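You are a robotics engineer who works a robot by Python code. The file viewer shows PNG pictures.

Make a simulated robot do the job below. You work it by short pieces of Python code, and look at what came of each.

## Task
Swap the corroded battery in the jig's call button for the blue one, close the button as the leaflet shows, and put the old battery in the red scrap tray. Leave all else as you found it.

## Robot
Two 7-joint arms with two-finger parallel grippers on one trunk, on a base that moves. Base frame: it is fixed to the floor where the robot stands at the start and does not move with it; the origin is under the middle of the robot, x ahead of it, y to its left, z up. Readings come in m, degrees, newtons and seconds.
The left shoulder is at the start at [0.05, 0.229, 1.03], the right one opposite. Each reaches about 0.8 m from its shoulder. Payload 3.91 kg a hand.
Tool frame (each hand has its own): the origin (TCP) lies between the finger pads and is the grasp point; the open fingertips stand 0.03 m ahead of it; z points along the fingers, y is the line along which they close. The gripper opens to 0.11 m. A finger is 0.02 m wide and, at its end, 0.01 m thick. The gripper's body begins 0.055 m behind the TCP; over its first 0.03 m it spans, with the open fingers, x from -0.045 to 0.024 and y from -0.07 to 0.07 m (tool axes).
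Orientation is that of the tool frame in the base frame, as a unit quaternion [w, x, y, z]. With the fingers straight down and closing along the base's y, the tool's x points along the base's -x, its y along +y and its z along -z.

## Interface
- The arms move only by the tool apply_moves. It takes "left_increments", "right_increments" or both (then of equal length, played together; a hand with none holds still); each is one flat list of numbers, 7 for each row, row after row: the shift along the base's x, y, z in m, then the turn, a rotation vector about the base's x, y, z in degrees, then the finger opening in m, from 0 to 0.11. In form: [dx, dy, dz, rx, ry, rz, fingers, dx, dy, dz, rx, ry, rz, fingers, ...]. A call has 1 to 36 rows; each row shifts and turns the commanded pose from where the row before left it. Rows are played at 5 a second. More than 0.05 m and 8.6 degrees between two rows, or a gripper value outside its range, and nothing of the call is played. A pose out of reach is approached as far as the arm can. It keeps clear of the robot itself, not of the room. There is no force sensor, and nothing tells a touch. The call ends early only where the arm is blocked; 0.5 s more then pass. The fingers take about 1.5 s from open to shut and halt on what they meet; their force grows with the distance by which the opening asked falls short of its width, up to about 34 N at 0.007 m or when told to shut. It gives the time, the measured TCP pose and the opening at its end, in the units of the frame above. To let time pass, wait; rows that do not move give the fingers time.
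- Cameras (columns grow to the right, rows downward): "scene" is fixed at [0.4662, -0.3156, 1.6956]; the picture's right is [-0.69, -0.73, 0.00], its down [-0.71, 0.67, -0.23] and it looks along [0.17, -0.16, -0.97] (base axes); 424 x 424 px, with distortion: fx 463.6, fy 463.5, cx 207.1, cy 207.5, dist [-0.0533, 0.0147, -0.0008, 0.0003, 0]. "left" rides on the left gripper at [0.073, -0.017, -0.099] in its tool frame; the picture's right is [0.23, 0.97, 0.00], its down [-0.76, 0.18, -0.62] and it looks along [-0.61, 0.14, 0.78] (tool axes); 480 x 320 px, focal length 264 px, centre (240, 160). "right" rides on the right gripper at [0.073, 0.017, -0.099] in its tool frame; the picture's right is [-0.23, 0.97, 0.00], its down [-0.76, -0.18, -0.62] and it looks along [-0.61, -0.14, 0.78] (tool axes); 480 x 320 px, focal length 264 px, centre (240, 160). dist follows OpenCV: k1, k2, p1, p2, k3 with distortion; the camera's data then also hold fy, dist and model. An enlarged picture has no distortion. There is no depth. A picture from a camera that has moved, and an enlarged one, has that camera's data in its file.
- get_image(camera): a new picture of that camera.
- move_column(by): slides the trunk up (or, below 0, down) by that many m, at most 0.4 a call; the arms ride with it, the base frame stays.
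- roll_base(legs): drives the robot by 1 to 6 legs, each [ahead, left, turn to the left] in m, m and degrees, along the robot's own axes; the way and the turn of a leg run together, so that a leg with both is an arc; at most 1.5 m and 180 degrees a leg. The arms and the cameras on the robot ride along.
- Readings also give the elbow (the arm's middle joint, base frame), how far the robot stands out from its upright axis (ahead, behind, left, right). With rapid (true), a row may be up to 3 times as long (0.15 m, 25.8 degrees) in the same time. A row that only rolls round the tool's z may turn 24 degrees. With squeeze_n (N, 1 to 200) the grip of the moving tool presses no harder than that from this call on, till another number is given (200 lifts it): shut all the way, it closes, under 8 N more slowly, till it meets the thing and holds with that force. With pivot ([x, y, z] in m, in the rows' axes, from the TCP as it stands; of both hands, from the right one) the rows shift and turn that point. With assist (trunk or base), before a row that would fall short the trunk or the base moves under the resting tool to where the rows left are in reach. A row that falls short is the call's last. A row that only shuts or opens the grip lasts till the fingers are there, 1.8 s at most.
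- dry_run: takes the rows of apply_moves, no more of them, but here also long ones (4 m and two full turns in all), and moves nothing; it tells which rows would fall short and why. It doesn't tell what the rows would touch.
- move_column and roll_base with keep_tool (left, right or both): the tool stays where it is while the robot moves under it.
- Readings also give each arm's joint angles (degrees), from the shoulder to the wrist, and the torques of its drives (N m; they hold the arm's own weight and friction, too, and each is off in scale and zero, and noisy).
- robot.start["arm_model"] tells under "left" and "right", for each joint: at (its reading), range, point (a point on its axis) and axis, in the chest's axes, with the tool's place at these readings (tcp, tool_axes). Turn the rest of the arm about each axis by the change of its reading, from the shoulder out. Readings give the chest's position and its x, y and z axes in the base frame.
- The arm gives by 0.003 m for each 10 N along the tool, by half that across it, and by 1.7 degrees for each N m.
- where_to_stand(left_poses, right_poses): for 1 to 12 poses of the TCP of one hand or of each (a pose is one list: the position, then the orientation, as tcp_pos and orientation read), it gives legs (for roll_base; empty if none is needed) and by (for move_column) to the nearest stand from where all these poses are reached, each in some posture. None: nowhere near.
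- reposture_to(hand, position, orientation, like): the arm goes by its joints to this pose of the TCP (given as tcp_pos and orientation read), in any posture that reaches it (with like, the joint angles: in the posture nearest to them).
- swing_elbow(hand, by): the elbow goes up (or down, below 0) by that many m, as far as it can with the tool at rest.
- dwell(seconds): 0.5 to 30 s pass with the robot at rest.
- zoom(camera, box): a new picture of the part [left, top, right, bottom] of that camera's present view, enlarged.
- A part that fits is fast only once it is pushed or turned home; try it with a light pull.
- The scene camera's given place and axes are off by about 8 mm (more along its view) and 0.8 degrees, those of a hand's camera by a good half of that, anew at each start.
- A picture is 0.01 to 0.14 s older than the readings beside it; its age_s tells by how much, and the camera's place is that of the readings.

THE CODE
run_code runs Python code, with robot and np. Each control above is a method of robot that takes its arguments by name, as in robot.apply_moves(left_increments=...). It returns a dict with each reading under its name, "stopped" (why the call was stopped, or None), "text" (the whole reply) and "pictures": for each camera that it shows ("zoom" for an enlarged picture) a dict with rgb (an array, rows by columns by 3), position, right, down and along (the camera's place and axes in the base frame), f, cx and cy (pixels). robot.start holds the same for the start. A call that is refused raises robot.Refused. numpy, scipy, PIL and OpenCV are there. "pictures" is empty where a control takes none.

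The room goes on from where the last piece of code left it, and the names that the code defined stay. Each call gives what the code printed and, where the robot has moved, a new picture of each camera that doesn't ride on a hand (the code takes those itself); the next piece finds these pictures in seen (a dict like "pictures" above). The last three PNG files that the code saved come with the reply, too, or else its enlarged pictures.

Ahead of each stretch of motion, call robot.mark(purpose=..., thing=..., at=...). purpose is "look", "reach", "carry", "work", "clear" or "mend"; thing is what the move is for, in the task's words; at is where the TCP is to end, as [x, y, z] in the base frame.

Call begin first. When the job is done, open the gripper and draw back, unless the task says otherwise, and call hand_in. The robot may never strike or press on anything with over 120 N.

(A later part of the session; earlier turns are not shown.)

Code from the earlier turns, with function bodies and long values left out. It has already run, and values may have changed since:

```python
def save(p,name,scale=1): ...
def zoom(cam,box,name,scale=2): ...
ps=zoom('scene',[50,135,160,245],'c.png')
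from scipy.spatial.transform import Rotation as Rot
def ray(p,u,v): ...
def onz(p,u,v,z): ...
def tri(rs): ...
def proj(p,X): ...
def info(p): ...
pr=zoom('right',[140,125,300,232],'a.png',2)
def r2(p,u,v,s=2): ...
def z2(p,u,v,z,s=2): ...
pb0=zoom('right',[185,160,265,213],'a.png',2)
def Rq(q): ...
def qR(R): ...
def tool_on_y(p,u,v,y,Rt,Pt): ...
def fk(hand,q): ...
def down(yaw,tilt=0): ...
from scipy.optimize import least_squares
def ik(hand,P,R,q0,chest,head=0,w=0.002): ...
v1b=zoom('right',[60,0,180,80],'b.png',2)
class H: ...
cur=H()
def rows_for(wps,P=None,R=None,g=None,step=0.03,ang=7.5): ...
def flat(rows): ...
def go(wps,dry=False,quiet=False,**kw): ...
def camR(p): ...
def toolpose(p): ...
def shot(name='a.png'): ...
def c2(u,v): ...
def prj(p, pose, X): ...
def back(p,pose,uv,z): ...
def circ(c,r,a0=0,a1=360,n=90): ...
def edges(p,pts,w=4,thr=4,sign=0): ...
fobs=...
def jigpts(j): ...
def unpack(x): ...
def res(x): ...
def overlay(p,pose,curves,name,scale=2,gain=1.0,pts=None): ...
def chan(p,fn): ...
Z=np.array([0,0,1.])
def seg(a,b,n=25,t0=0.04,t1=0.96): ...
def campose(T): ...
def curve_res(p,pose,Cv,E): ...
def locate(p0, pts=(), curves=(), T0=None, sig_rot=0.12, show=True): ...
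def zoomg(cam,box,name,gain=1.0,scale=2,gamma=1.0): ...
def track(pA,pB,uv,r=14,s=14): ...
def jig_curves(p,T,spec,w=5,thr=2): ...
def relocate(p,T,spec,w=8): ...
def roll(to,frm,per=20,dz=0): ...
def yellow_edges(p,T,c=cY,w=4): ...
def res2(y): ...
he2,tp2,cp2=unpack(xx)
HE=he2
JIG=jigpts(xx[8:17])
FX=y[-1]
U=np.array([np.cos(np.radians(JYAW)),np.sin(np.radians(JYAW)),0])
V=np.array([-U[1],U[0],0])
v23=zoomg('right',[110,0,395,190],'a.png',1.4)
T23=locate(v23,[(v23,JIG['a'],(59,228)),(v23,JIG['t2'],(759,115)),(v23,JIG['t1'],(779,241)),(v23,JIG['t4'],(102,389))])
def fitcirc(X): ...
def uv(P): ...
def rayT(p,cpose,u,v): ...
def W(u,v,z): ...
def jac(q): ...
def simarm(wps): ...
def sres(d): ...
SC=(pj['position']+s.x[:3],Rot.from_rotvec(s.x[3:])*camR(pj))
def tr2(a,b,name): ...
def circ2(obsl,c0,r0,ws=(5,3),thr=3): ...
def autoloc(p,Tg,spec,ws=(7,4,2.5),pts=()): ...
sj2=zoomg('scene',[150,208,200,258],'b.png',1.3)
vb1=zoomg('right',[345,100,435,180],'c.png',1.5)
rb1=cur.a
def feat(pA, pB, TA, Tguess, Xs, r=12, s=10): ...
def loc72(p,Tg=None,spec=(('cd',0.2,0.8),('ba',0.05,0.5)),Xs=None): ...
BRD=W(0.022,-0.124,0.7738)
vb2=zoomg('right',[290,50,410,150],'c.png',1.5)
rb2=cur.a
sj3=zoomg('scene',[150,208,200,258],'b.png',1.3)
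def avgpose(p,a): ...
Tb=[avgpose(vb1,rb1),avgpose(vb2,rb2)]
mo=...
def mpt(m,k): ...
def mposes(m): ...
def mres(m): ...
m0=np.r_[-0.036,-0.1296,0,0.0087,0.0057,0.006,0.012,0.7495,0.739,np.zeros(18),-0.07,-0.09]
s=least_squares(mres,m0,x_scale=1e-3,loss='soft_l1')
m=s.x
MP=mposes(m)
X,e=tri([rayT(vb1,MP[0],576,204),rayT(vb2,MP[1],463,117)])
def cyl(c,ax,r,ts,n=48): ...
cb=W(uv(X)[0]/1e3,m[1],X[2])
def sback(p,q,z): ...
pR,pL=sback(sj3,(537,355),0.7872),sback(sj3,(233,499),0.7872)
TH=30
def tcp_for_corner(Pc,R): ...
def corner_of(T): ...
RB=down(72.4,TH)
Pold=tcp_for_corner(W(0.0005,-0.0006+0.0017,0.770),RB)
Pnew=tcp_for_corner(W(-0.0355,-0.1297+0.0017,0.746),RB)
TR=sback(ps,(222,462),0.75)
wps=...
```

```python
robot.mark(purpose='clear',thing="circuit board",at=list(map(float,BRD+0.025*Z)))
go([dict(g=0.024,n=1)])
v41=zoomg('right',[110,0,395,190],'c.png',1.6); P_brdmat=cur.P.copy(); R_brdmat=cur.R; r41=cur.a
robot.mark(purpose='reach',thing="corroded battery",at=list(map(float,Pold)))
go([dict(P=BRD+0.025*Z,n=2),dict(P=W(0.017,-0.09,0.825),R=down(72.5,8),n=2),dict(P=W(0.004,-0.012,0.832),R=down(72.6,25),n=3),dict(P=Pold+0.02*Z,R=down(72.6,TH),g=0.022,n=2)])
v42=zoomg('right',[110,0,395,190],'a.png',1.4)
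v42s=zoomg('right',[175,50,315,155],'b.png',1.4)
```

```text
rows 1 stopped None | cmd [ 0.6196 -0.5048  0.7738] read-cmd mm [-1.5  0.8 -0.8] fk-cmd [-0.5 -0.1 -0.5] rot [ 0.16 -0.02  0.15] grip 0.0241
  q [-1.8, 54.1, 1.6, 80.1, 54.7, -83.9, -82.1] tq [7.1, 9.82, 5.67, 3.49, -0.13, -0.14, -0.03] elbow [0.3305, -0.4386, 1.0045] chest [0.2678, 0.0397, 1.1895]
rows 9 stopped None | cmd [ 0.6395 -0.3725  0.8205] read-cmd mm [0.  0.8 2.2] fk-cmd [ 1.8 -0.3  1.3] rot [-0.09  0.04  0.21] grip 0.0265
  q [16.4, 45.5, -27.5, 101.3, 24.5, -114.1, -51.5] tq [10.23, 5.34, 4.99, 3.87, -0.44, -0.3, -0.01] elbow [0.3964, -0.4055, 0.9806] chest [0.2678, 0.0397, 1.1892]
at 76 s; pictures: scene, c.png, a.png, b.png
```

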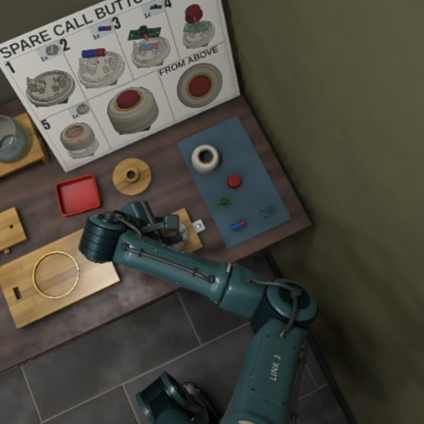

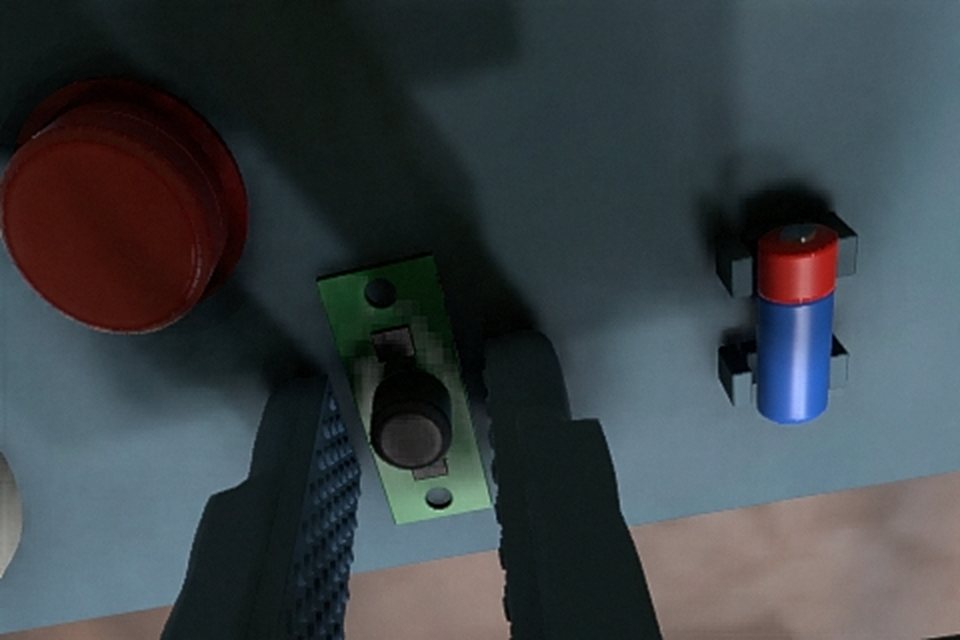

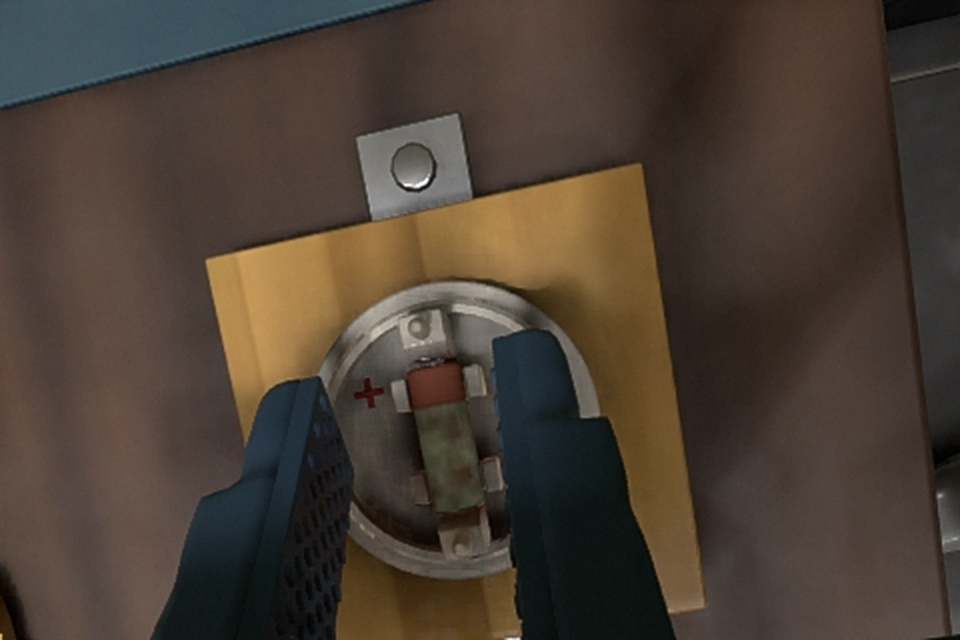

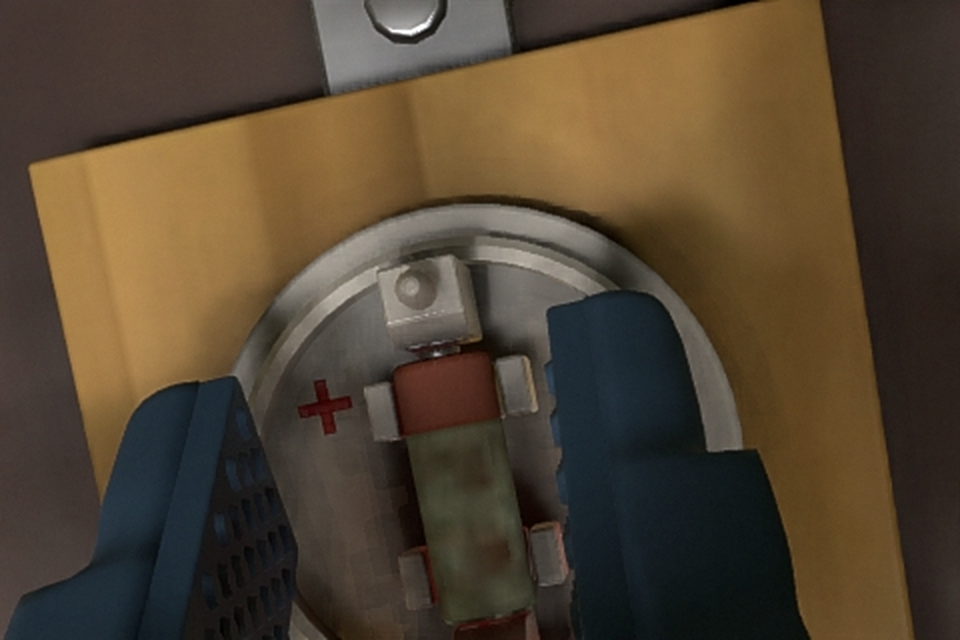

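```python
v42z=zoomg('right',[205,88,285,170],'b.png',1.6)
pts=[(v42,JIG['b'],(205,260)),(v42,JIG['c'],(641,163)),(v42,JIG['d'],(706,608)),(v42,JIG['t2'],(357,137)),(v42,JIG['t1'],(459,113))]
T42=locate(v42,pts); T42=autoloc(v42,T42[0],[('cd',0.05,0.95),('ba',0.05,0.35),('bc',0.03,0.3),('bc',0.7,0.97)],ws=(3,2),pts=pts); C42=campose(T42)
print('corner',uv(corner_of(T42)),corner_of(T42)[2])
for n,a_,b_ in [('A outer',(453,341),(363,387)),('A inner',(413,358),(374,442)),('B inner',(316,405),(399,553)),('B outer',(275,421),(408,610))]:
    tr2((sj3,SC,*a_),(v42s,C42,*b_),n)
tr2((sj3,SC,429,314),(v42s,C42,325,407),'plus')
for q in [(363,387),(374,442),(399,553),(408,610),(522,355),(532,411),(553,522),(563,581)]: print(q,uv(back(v42s,C42,c2(*q),0.773)[0]))
```

```text
tool [ 0.6408 -0.3711  0.8214] true-cmd mm [1.36 1.42 0.89] rot-cmd [-0.17  0.04  0.23] uv mm [1.34 9.77] res [ 0.9  0.  -0.5  0.2  1.  -0.  -1.   0.  -0.3 -0.3] rms 0.5
tool [ 0.6408 -0.3709  0.8209] true-cmd mm [1.32 1.6  0.32] rot-cmd [-0.2   0.05  0.28] uv mm [1.25 9.93] res [-0.2 -0.9 -0.5 -0.7  0.8  0.3 -1.6 -1.  -0.6 -1.3] rms 0.34
corner [1.33 2.91] 0.7903489019268
A outer [  8.76 -11.95] 0.7741 [0.0002, 0.0002]
A inner [ 7.09 -6.4 ] 0.7839 [0.0005, 0.0005]
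B inner [7.79 5.61] 0.7782 [0.0003, 0.0003]
B outer [ 6.94 10.82] 0.7844 [0.0002, 0.0002]
plus [ 14.13 -10.86] 0.7683 [0.0002, 0.0002]
(363, 387) [  8.8  -11.84]
(374, 442) [ 8.75 -6.09]
(399, 553) [8.36 5.72]
(408, 610) [ 8.56 11.8 ]
(522, 355) [ -7.97 -11.92]
(532, 411) [-7.98 -6.17]
(553, 522) [-8.1  5.4]
(563, 581) [-8.05 11.62]
at 76 s; pictures: b.png
```

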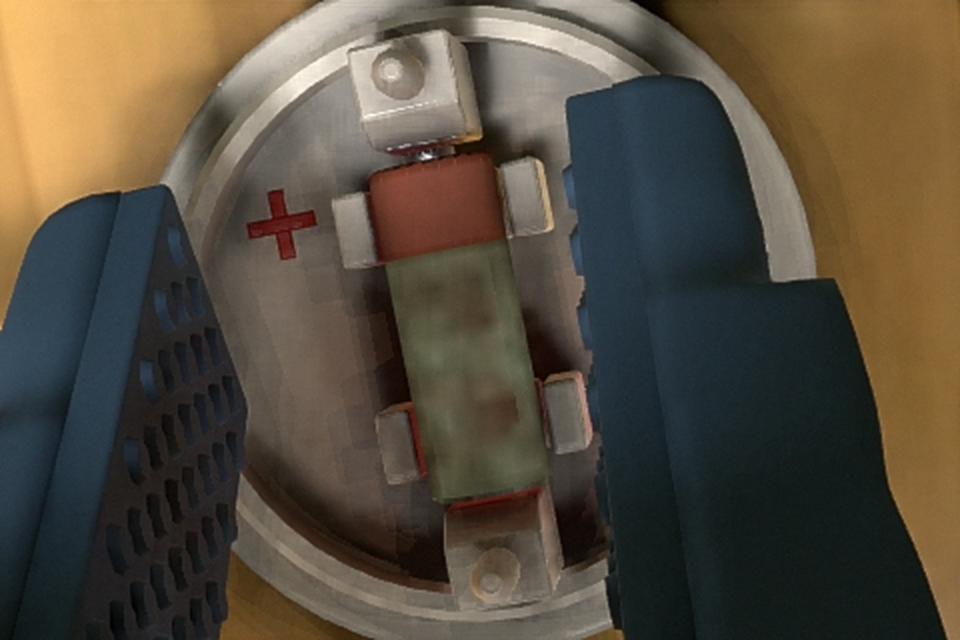

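```python
go([dict(P=cur.P-0.0008*U-0.0012*V-0.02*Z,g=0.022,n=3)])
v43=zoomg('right',[110,0,395,190],'a.png',1.4)
def locT(p,Tg=None,spec=(('cd',0.05,0.9),('ba',0.05,0.25),('bc',0.03,0.3),('bc',0.7,0.97))):
    T=Tg or (cur.P+np.array([0.001,0.001,0]),toolpose(p)[1])
    pts=feat(v42,p,T42,T,[JIG[k] for k in ('b','c','d','t1','t2')],s=18); print(len(pts),'pts')
    T=locate(p,pts,T0=T,show=False)
    T=autoloc(p,T[0],list(spec),ws=(3,2),pts=pts); c=corner_of(T); print('corner',uv(c),round(c[2],4)); return T
T43=locT(v43)
v43z=zoomg('right',[205,88,285,170],'b.png',1.6)
```

```text
rows 3 stopped None | cmd [ 0.6383 -0.3734  0.8005] read-cmd mm [-0.1 -1.2 -1.1] fk-cmd [ 0.6 -1.1  0.1] rot [-0.16  0.13  0.19] grip 0.0235
  q [15.2, 44.8, -28.5, 98.8, 23.3, -110.9, -51.3] tq [9.67, 6.27, 4.77, 4.4, -0.48, -0.31, -0.01] elbow [0.3915, -0.4022, 0.9754] chest [0.2677, 0.0398, 1.1892]
4 pts
tool [ 0.6388 -0.3729  0.7999] true-cmd mm [ 0.49  0.47 -0.59] rot-cmd [-0.21  0.19  0.26] uv mm [0.   7.41] res [-0.2 -0.1  0.3 -0.3 -0.4 -0.2 -0.2 -0.2] rms 0.16
corner [0.02 0.36] 0.7694
at 77 s; pictures: scene, a.png, b.png
```

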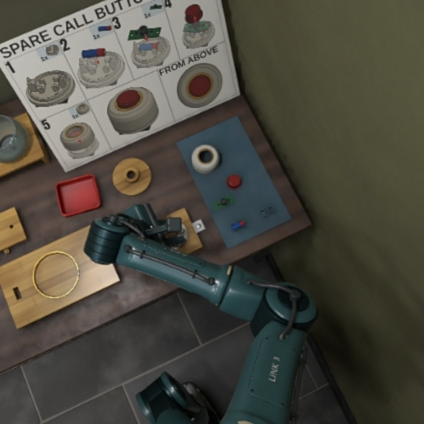

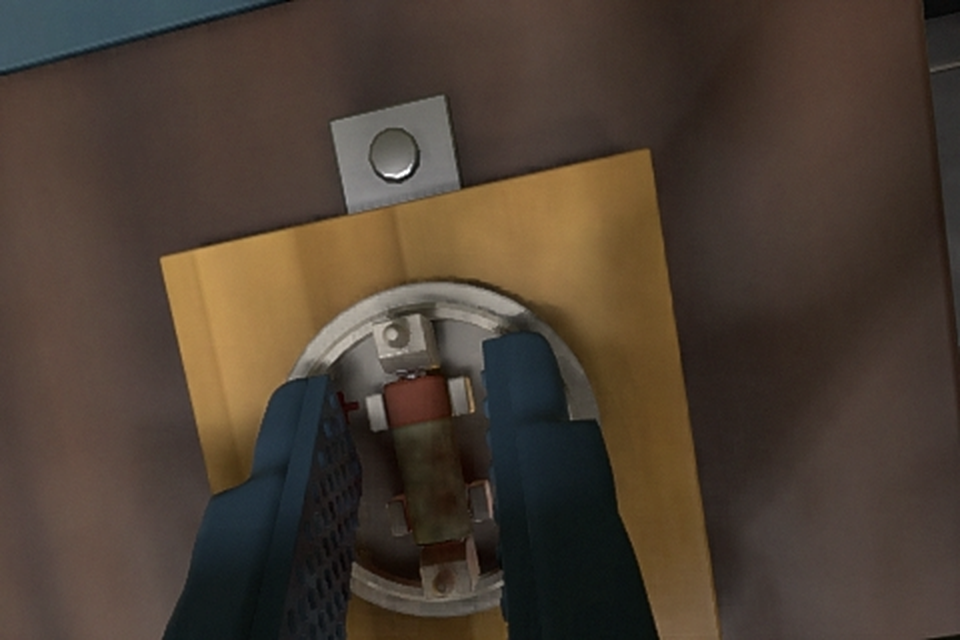

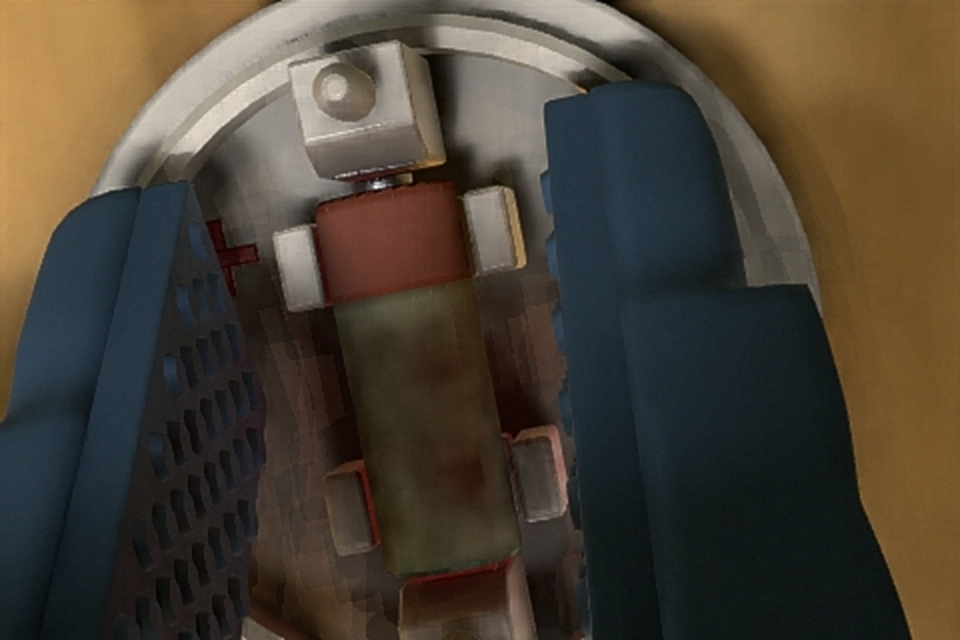

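```python
go([dict(P=cur.P+0.0003*U+0.0013*V+0.0006*Z,g=0.0195),dict(g=0.0)],squeeze_n=12)
v44=robot.zoom(camera='right',box=[110,0,395,190])['pictures']['zoom']; T44=locT(v44); P_old=cur.P.copy()
v44z=zoomg('right',[205,88,285,170],'a.png',1.6)
```

```text
rows 2 stopped None | cmd [ 0.639  -0.3722  0.8011] read-cmd mm [ 0.7 -2.  -0.8] fk-cmd [ 0.7 -1.  -0.5] rot [0.17 0.06 0.12] grip 0.0163
  q [15.2, 44.7, -28.4, 98.9, 23.4, -110.8, -51.2] tq [10.5, 5.33, 4.74, 3.89, -0.58, -0.31, -0.06] elbow [0.3926, -0.4019, 0.9757] chest [0.2678, 0.0397, 1.1892]
4 pts
tool [ 0.6395 -0.3721  0.8   ] true-cmd mm [ 0.44  0.17 -1.11] rot-cmd [ 0.2  -0.01  0.22] uv mm [0.34 8.4 ] res [-0.2 -0.   0.2 -0.6 -0.4 -0.1 -0.3 -0.2] rms 0.2
corner [0.39 1.6 ] 0.7695
at 78 s; pictures: scene, a.png
```

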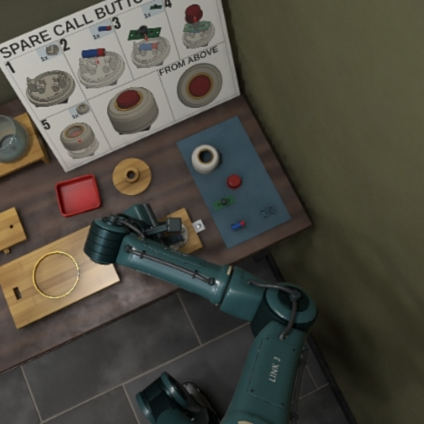

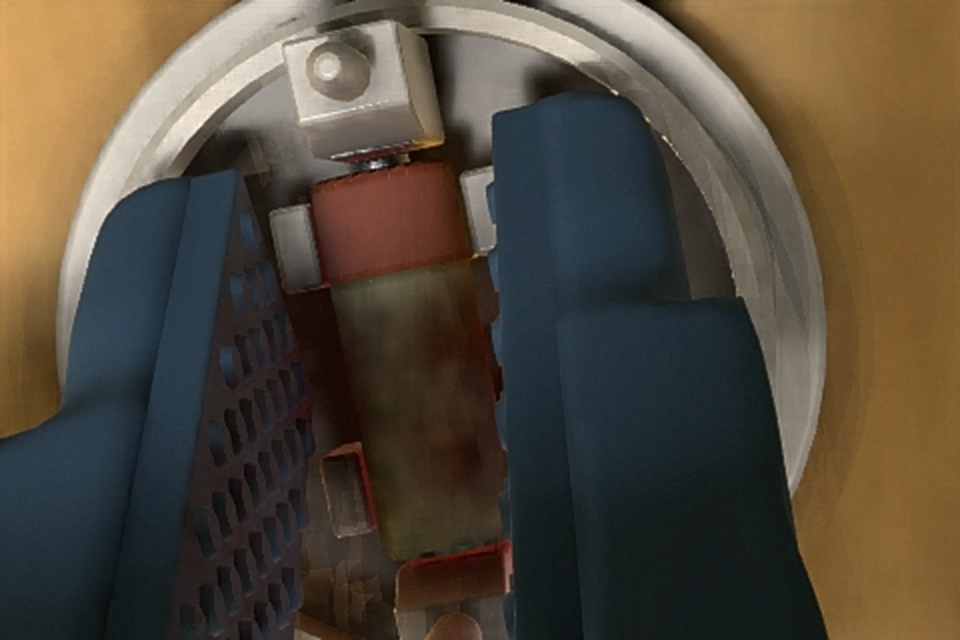

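```python
def finger_curves(T,g):
    out=[]
    for sy in (-1,1):
        c=[np.array([FX+sx*0.0097,sy*g/2,z]) for sx,z in [(1,0.015),(1,0.0299),(-1,0.0299),(-1,0.015)]]
        out.append(T[0]+T[1].apply(np.vstack([seg(c[i],c[i+1],25,0,1) for i in range(3)])))
    return out
def wall_curves(u0,v0,z):
    o=[]
    for su in (-1,1):
        for sv in (-1,1):
            c=[W(u0+su*a,v0+sv*b,z) for a,b in [(0.0084,0.006),(0.0084,0.0118),(0.0057,0.0118),(0.0057,0.006),(0.0084,0.006)]]
            o+= [seg(c[i],c[i+1],6,0,1) for i in range(4)]
    return np.vstack(o)
overlay(v44z,campose(T44),finger_curves(T44,0.0163)+[wall_curves(0.00035,-0.0002,0.773)],'a.png',gain=2.0)
overlay(v43z,campose(T43),finger_curves(T43,0.0235)+[wall_curves(0.00035,-0.0002,0.773)],'b.png',gain=2.0)
zoomg('right',[215,125,255,152],'c.png',2.5)
```

```text
at 78 s; pictures: a.png, b.png, c.png
```

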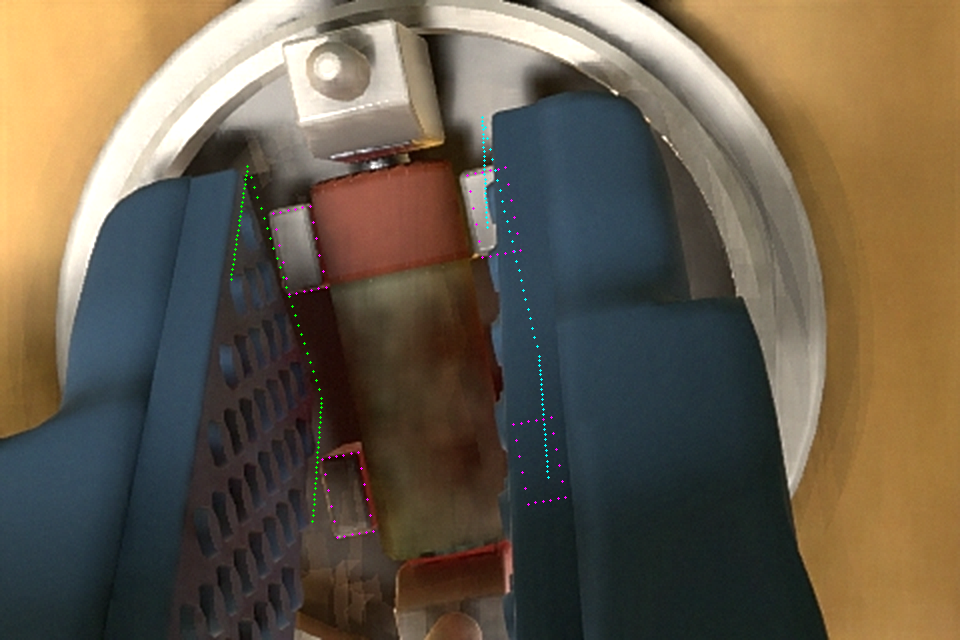

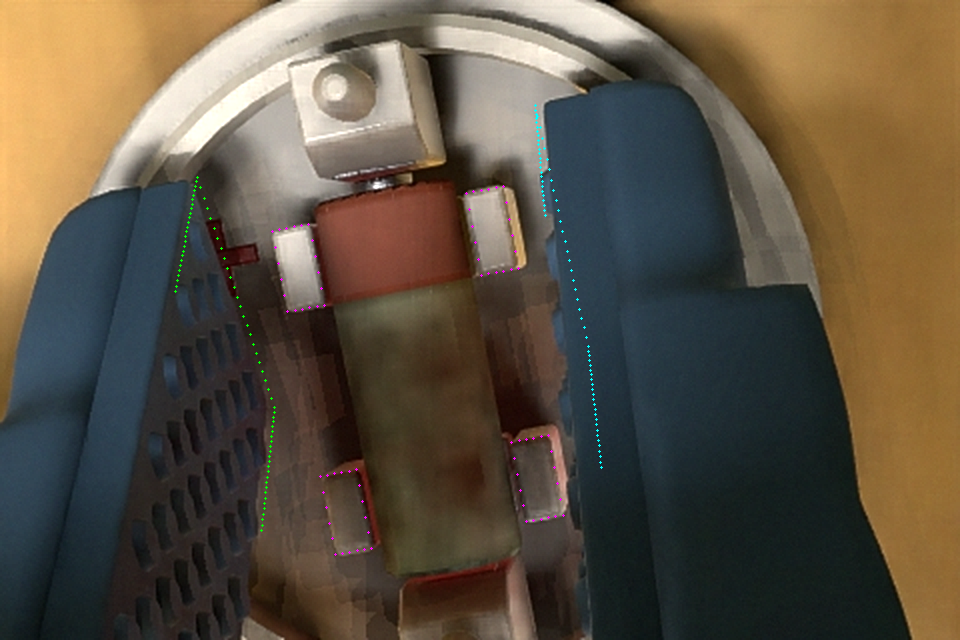

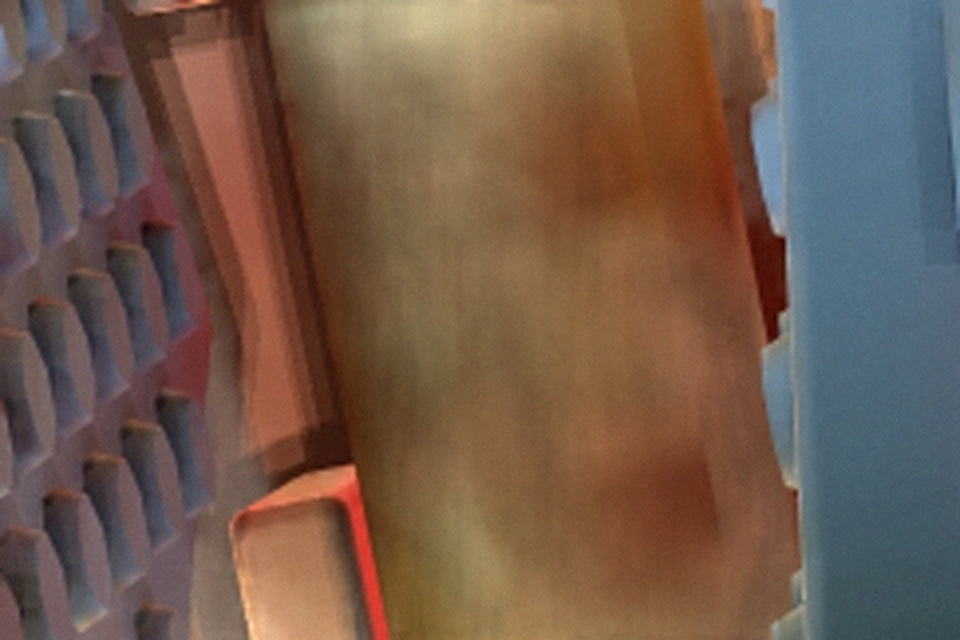

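```python
fobs2=fobs+[(v44z,1,-1,.0163,(238,170)),(v44z,1,1,.0163,(493,114)),(v43z,1,-1,.0235,(188,181)),(v43z,1,1,.0235,(545,102)),(v42z,1,-1,.0265,(166,185)),(v42z,1,1,.0265,(567,99)),(v42z,-1,-1,.0265,(247,415)),(v43z,-1,-1,.0235,(266,412))]
def fres(f):
    r=[]; Rf=Rot.from_rotvec(f[5:8])
    for p,sx,sy,g_,q in fobs2: r+=list((prj(p,HE,f[:3]+Rf.apply([sx*f[3],sy*(g_/2+f[4]),0]))-c2(*q))/(p['f']/1000)/(1 if sx>0 else 2))
    return np.r_[r,f[5:8]/np.radians(0.3)]
s=least_squares(fres,[0,0,0.03,0.0097,0,0,0,0],x_scale=1e-3,loss='soft_l1'); print(s.x[:5]*1e3,np.degrees(s.x[5:]),np.round(s.fun,1))
FT=s.x.copy()
def corner_of(T): return T[0]+T[1].apply(FT[:3]-[FT[3],0,0])
c=corner_of(T44); print(uv(c),c[2])
```

```text
[-0.949  -0.3231 32.1783  9.9129  0.9055] [ 0.0151 -0.013  -0.0862] [-0.3 -0.4  0.4 -0.5 -0.3  0.3  0.3  1.4  0.4  0.8  0.1  1.3  0.3 -0.6
 -0.5  1.4  0.2  1.3 -0.3 -1.6  0.6 -1.8 -0.4 -0.4  0.1  0.2 -0.3 -0.6
  0.   0.7  0.3 -0.4 -0.1 -0.1  0.1 -0.3  0.1 -0.4  0.1 -0.  -0.3]
[0.71 1.83] 0.7667106282675932
at 78 s; pictures: none, as the robot has not moved
```

```python
robot.mark(purpose='mend',thing="corroded battery",at=list(map(float,cur.P+0.0033*Z)))
go([dict(g=0.021,n=1),dict(P=cur.P+0.0034*Z-0.0003*U-0.0002*V,n=1),dict(n=1),dict(g=0.0)],squeeze_n=12)
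v45=robot.zoom(camera='right',box=[110,0,395,190])['pictures']['zoom']; T45=locT(v45); P_old=cur.P.copy()
v45z=zoomg('right',[205,88,285,170],'a.png',1.6)
```

```text
rows 4 stopped None | cmd [ 0.6387 -0.3723  0.8045] read-cmd mm [ 0.4 -0.5 -0.4] fk-cmd [ 1.1 -0.8 -0. ] rot [0.08 0.04 0.29] grip 0.0088
  q [15.4, 44.9, -28.3, 99.4, 23.6, -111.4, -51.2] tq [9.85, 5.6, 4.93, 4.15, -0.5, -0.34, -0.02] elbow [0.3899, -0.4007, 0.9779] chest [0.2678, 0.0397, 1.1892]
4 pts
tool [ 0.6395 -0.3717  0.8034] true-cmd mm [ 0.84  0.65 -1.11] rot-cmd [-0.01  0.15  0.2 ] uv mm [0.28 8.78] res [-0.1 -0.   0.2 -0.3 -0.5 -0.  -0.1 -0.2] rms 0.15
corner [0.59 2.07] 0.7701
at 81 s; pictures: scene, a.png
```

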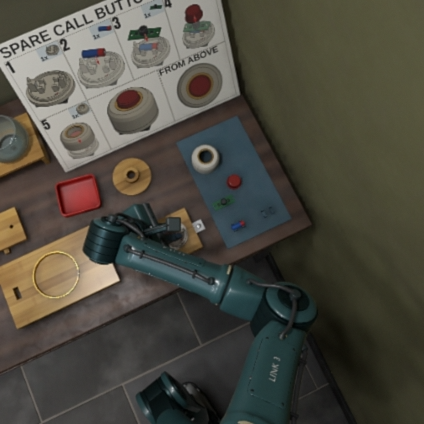

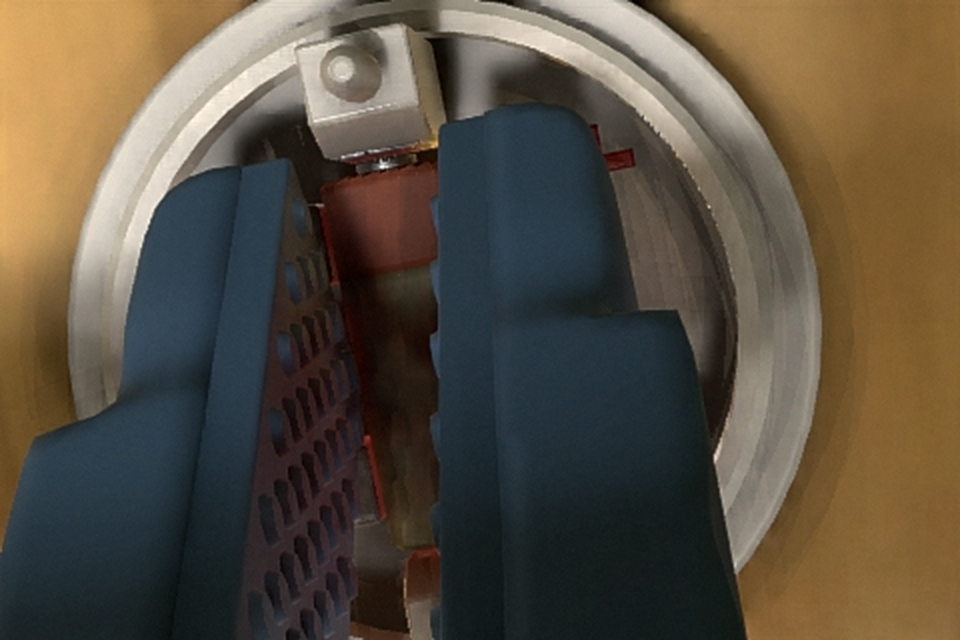

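```python
TRAYP=np.array([TR[0],TR[1],0.745])
robot.mark(purpose='carry',thing="corroded battery",at=list(map(float,TRAYP+0.033*Z)))
go([dict(P=cur.P+0.006*Z,n=3)])
v46=zoomg('right',[110,0,395,190],'b.png',1.4); T46=locT(v46)
v46z=zoomg('right',[205,88,285,170],'a.png',1.6)
```

```text
rows 3 stopped None | cmd [ 0.6387 -0.3723  0.8105] read-cmd mm [ 0.7 -0.5 -0.1] fk-cmd [-0.  -0.1 -0.5] rot [0.08 0.17 0.16] grip 0.0088
  q [15.5, 45.2, -28.0, 100.3, 24.1, -112.4, -51.2] tq [10.37, 5.32, 4.61, 3.67, -0.6, -0.26, -0.07] elbow [0.3932, -0.4042, 0.9768] chest [0.2678, 0.0397, 1.1892]
4 pts
tool [ 0.6387 -0.3712  0.8092] true-cmd mm [-0.    1.17 -1.3 ] rot-cmd [0.02 0.01 0.22] uv mm [-0.68  9.02] res [-0.2 -0.   0.1 -0.5 -0.1 -0.3 -0.  -0.2] rms 0.14
corner [-0.29  2.35] 0.7759
at 82 s; pictures: scene, b.png, a.png
```

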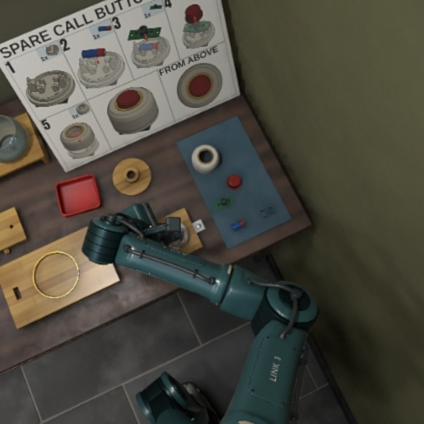

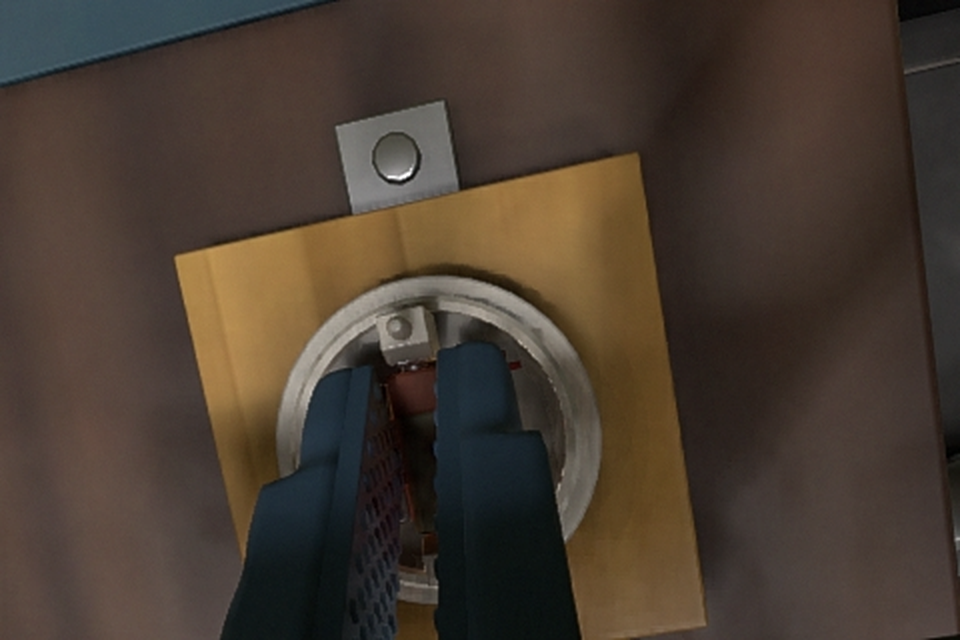

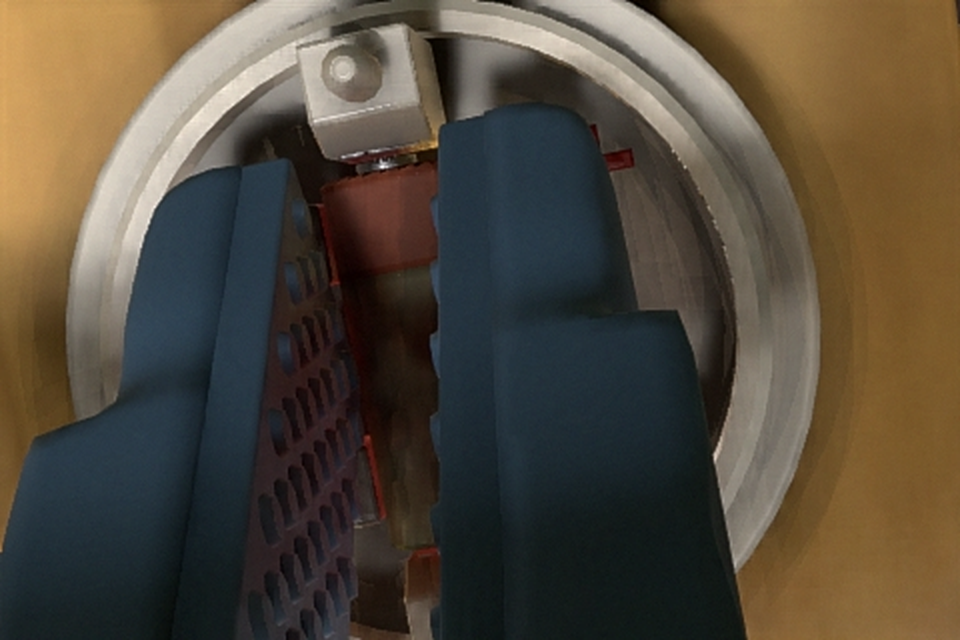

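```python
robot.mark(purpose='work',thing="corroded battery",at=list(map(float,P_old)))
go([dict(P=P_old+0.0002*U-0.001*Z,n=3)])
v47=zoomg('right',[110,0,395,190],'b.png',1.4); T47=locT(v47)
v47z=zoomg('right',[205,88,285,170],'a.png',1.6)
```

```text
rows 3 stopped None | cmd [ 0.6389 -0.3724  0.8035] read-cmd mm [-0.8 -0.7  1.2] fk-cmd [0.4 0.2 0.5] rot [ 0.08 -0.01  0.14] grip 0.0088
  q [15.4, 44.8, -28.4, 99.4, 23.6, -111.5, -51.1] tq [8.84, 4.83, 4.41, 3.33, -0.41, -0.09, 0.05] elbow [0.391, -0.4035, 0.9741] chest [0.2678, 0.0397, 1.1892]
4 pts
tool [ 0.6394 -0.3712  0.8034] true-cmd mm [ 0.58  1.15 -0.14] rot-cmd [-0.07  0.23  0.15] uv mm [0.08 9.18] res [ 0.  -0.1  0.1 -0.2 -0.6  0.1 -0.3 -0.1] rms 0.16
corner [0.34 2.42] 0.7701
at 82 s; pictures: scene, b.png, a.png
```

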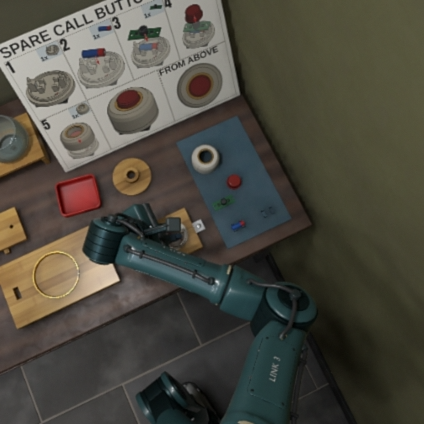

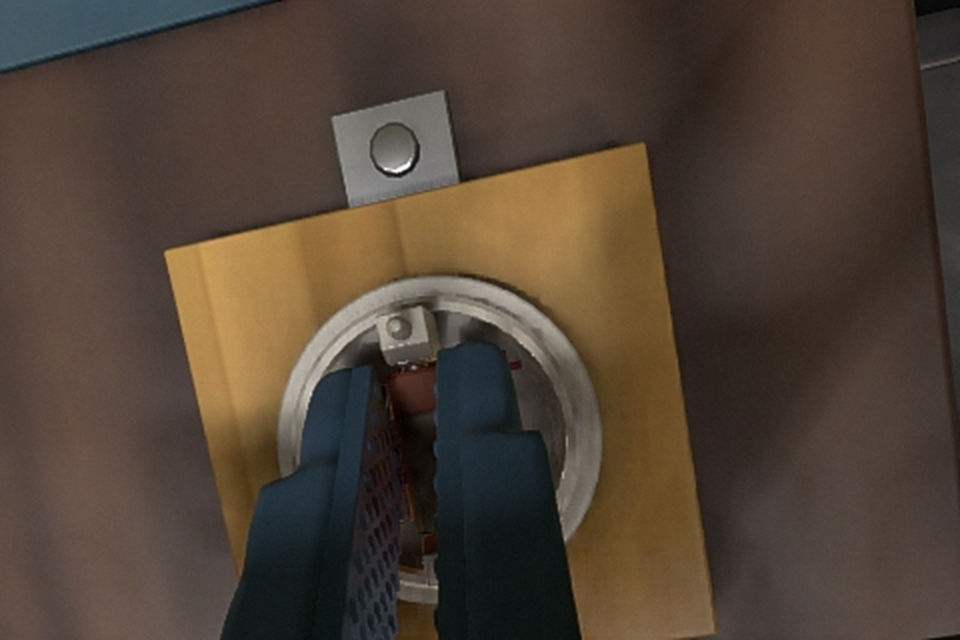

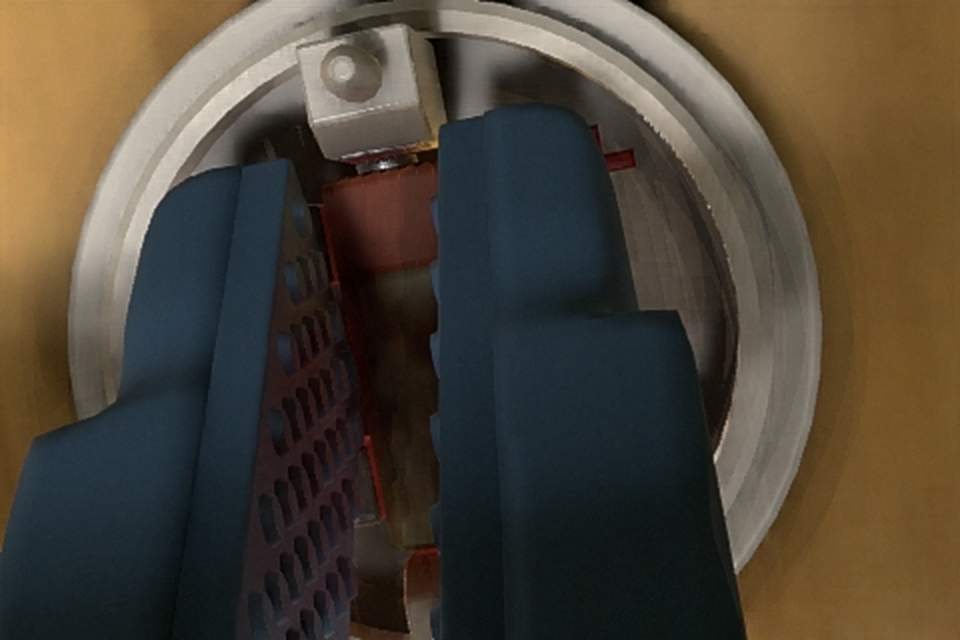

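```python
OFF0=np.array([-0.00085,0.0009,-0.00035]); OFF30=np.array([0.0006,0.0008,-0.0008])
def offs(th): return OFF0+(OFF30-OFF0)*th/30
def pry_pose(th):
    P=T47[0].copy(); R=down(72.6,30)
    for c,t0,t1 in [(W(0,0.0006,0.7727),30,20),(W(0,-0.0058,0.773),20,0),(W(0,-0.0116,0.773),0,-40)]:
        if th>=t0: break
        R1=down(72.6,max(th,t1)); P=c+(R1*R.inv()).apply(P-c); R=R1
    return P,R
for th in (30,20,10,0,-10):
    T=pry_pose(th); c=corner_of(T); print(th,uv(T[0]),T[0][2],uv(c),c[2])
def pry(ths,press=0.003): return [dict(P=pry_pose(t)[0]-offs(t)-press*Z,R=pry_pose(t)[1],n=1) for t in ths]
go(pry([30,26.5,23,20,17,14,11,8]),squeeze_n=15)
v48=zoomg('right',[110,0,395,190],'b.png',1.4)
v48z=zoomg('right',[195,78,295,180],'a.png',1.8)
```

```text
30 [0.08 9.18] 0.803399164393607 [0.44 2.5 ] 0.7701010117835841
20 [0.11 3.72] 0.8044227912298583 [0.44 2.92] 0.770470110088192
10 [ 0.15 -1.88] 0.8055984186031588 [0.44 3.23] 0.7720228439654531
0 [ 0.19 -7.6 ] 0.805783559522798 [0.44 3.26] 0.7736052682343588
-10 [  0.23 -13.35] 0.8059797257892747 [0.44 2.93] 0.7761764389479002
rows 8 stopped None | cmd [ 0.6362 -0.3838  0.8032] read-cmd mm [0.5 1.2 2.8] fk-cmd [0.6 0.7 2.2] rot [-0.35  0.14 -0.06] grip 0.009
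  q [4.8, 49.0, -10.8, 101.2, 42.1, -98.5, -58.1] tq [7.72, 6.92, 4.59, 3.02, -0.16, 0.31, -0.09] elbow [0.3512, -0.4211, 0.9831] chest [0.2673, 0.0401, 1.1891]
at 84 s; pictures: scene, b.png, a.png
```

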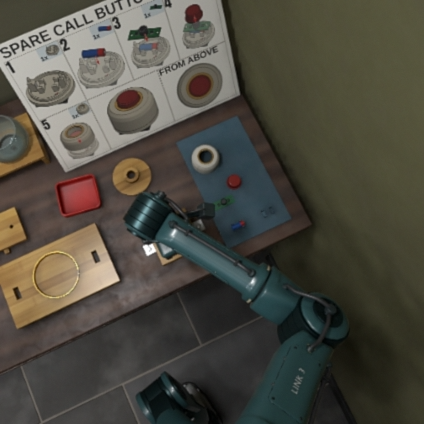

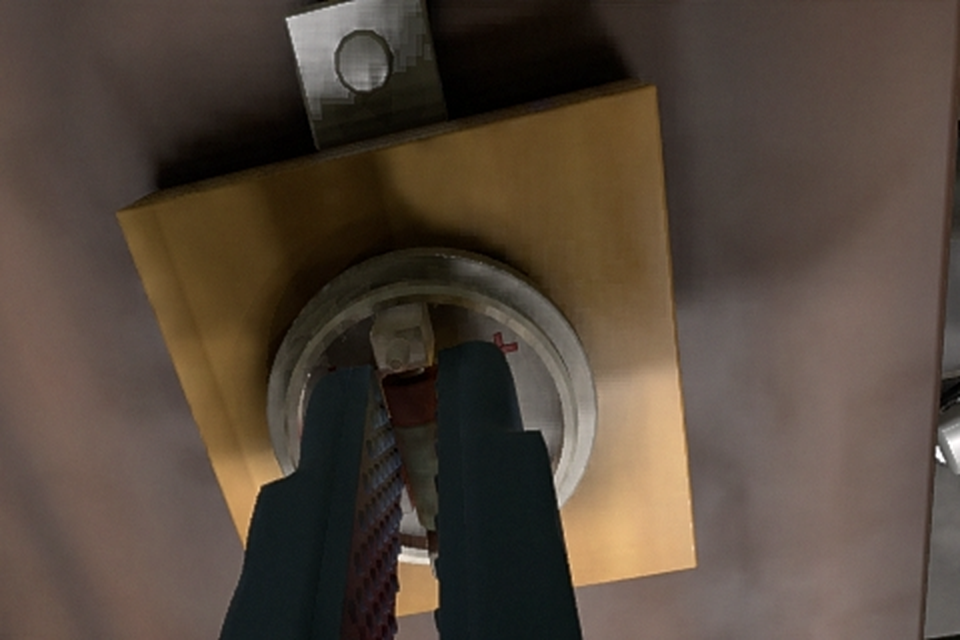

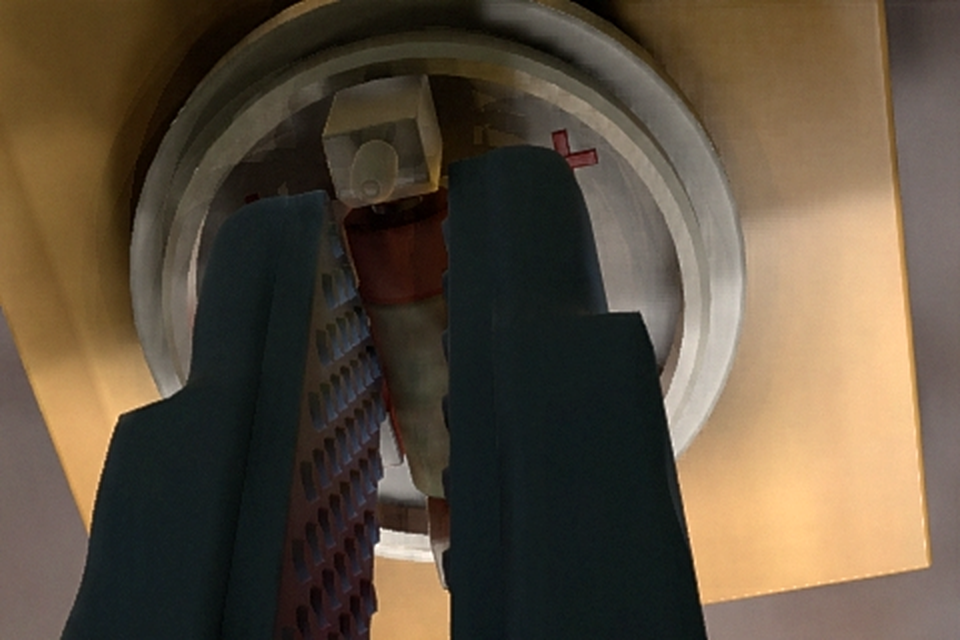

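```python
pts=[(v48,JIG['b'],(116,213)),(v48,JIG['c'],(657,86)),(v48,JIG['d'],(696,567)),(v48,JIG['t2'],(285,18))]
T48=locate(v48,pts); T48=autoloc(v48,T48[0],[('cd',0.05,0.95),('ba',0.05,0.6),('da',0.03,0.3)],ws=(3,2),pts=pts); c=corner_of(T48); print(uv(c),c[2])
def basecurves(du,dv,dz=0): return [circ(W(du,dv,0.7625+dz),0.0296,n=120),circ(W(du,dv,0.7685+dz),0.0235,n=120),np.array([W(du,dv-0.0196,0.7872+dz),W(du-0.0146,dv-0.0106,0.7636+dz)])]
bat0=cyl(W(0.0005,-0.0003,0.7727),V,0.0051,[-0.0128,-0.0058,0.0138])
overlay(v43z,campose(T43),[np.vstack(bat0)]+basecurves(0.0004,-0.0003),'a.png',gain=1.8)
overlay(v48z,campose(T48),[np.vstack(bat0)]+basecurves(0.0004,-0.0003),'b.png',gain=2.4);
```

```text
tool [ 0.6361 -0.3827  0.8048] true-cmd mm [-0.11  1.09  1.58] rot-cmd [-0.25  0.21  0.08] uv mm [ 0.42 -2.71] res [ 0.8  0.5 -1.2  0.1  0.7  0.3 -0.3 -1.3] rms 0.61
tool [ 0.636  -0.3826  0.805 ] true-cmd mm [-0.25  1.15  1.78] rot-cmd [-0.23  0.21  0.1 ] uv mm [ 0.27 -2.69] res [ 0.3  0.2 -2.2  0.2 -0.2 -0.1 -0.8 -1.4] rms 0.42
[0.47 3.42] 0.7715543074354754
at 84 s; pictures: a.png, b.png
```

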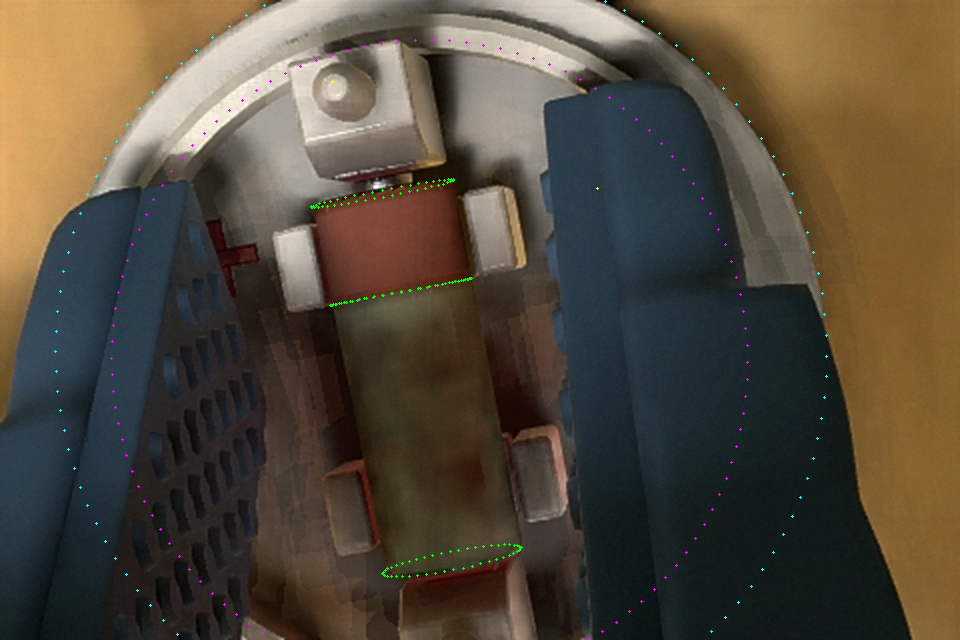

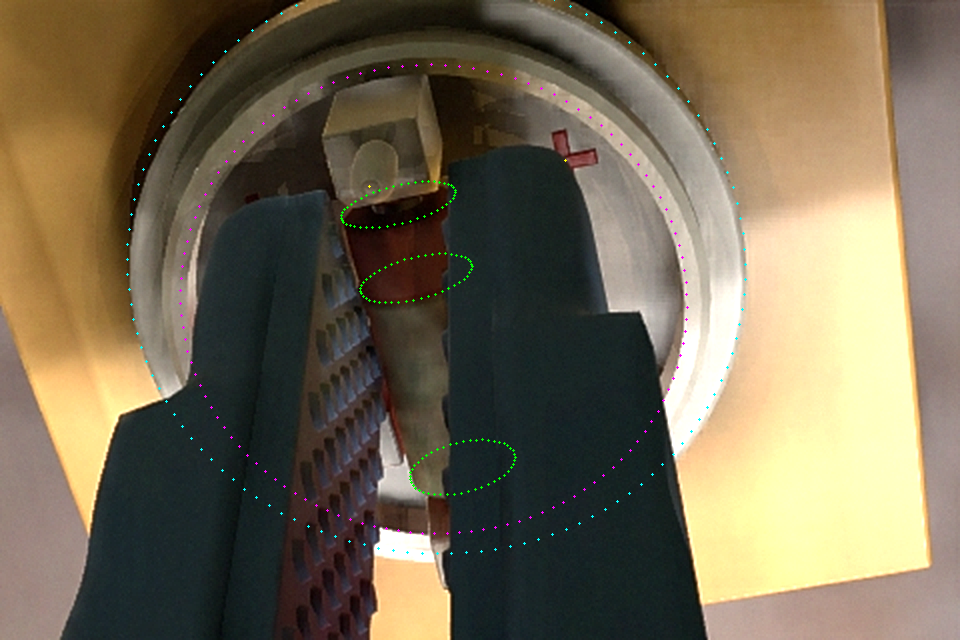

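```python
go(pry([5,2,-1,-4],press=0.004),squeeze_n=15)
v49=zoomg('right',[110,0,395,190],'b.png',1.4)
v49z=zoomg('right',[195,78,295,180],'a.png',1.8)
def locU(p,ref,Tref,Xs,spec=(('cd',0.05,0.95),('ba',0.05,0.5),('da',0.03,0.3)),dP=(0,0,0)):
    T=(cur.P+np.array([-0.0004,0.001,0])+dP,toolpose(p)[1])
    pts=feat(ref,p,Tref,T,Xs,s=18); print(len(pts),'pts')
    T=locate(p,pts,T0=T,show=False)
    T=autoloc(p,T[0],list(spec),ws=(3,2),pts=pts); c=corner_of(T); print('corner',uv(c),round(c[2],4)); return T
T49=locU(v49,v48,T48,[JIG[k] for k in 'bcd'],dP=(0,0,0.002))
overlay(v49z,campose(T49),[np.vstack(bat0)]+basecurves(0.0004,-0.0003),'c.png',gain=2.4);
```

```text
rows 4 stopped None | cmd [ 0.6348 -0.3904  0.8023] read-cmd mm [-0.2  2.   3.9] fk-cmd [0.4 1.8 3.5] rot [-0.23 -0.01 -0.1 ] grip 0.0091
  q [-0.9, 49.8, -1.7, 99.2, 53.2, -92.1, -64.5] tq [6.06, 6.79, 3.9, 2.29, 0.08, 0.23, -0.05] elbow [0.3308, -0.4264, 0.9862] chest [0.2674, 0.0401, 1.1891]
3 pts
tool [ 0.6337 -0.389   0.8054] true-cmd mm [-1.05  1.33  3.1 ] rot-cmd [-0.35 -0.07 -0.14] uv mm [ 0.07 -9.5 ] res [-0.3  0.6 -0.2 -0.8 -0.2 -0. ] rms 0.23
corner [0.43 3.41] 0.774
at 85 s; pictures: scene, b.png, a.png, c.png
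```

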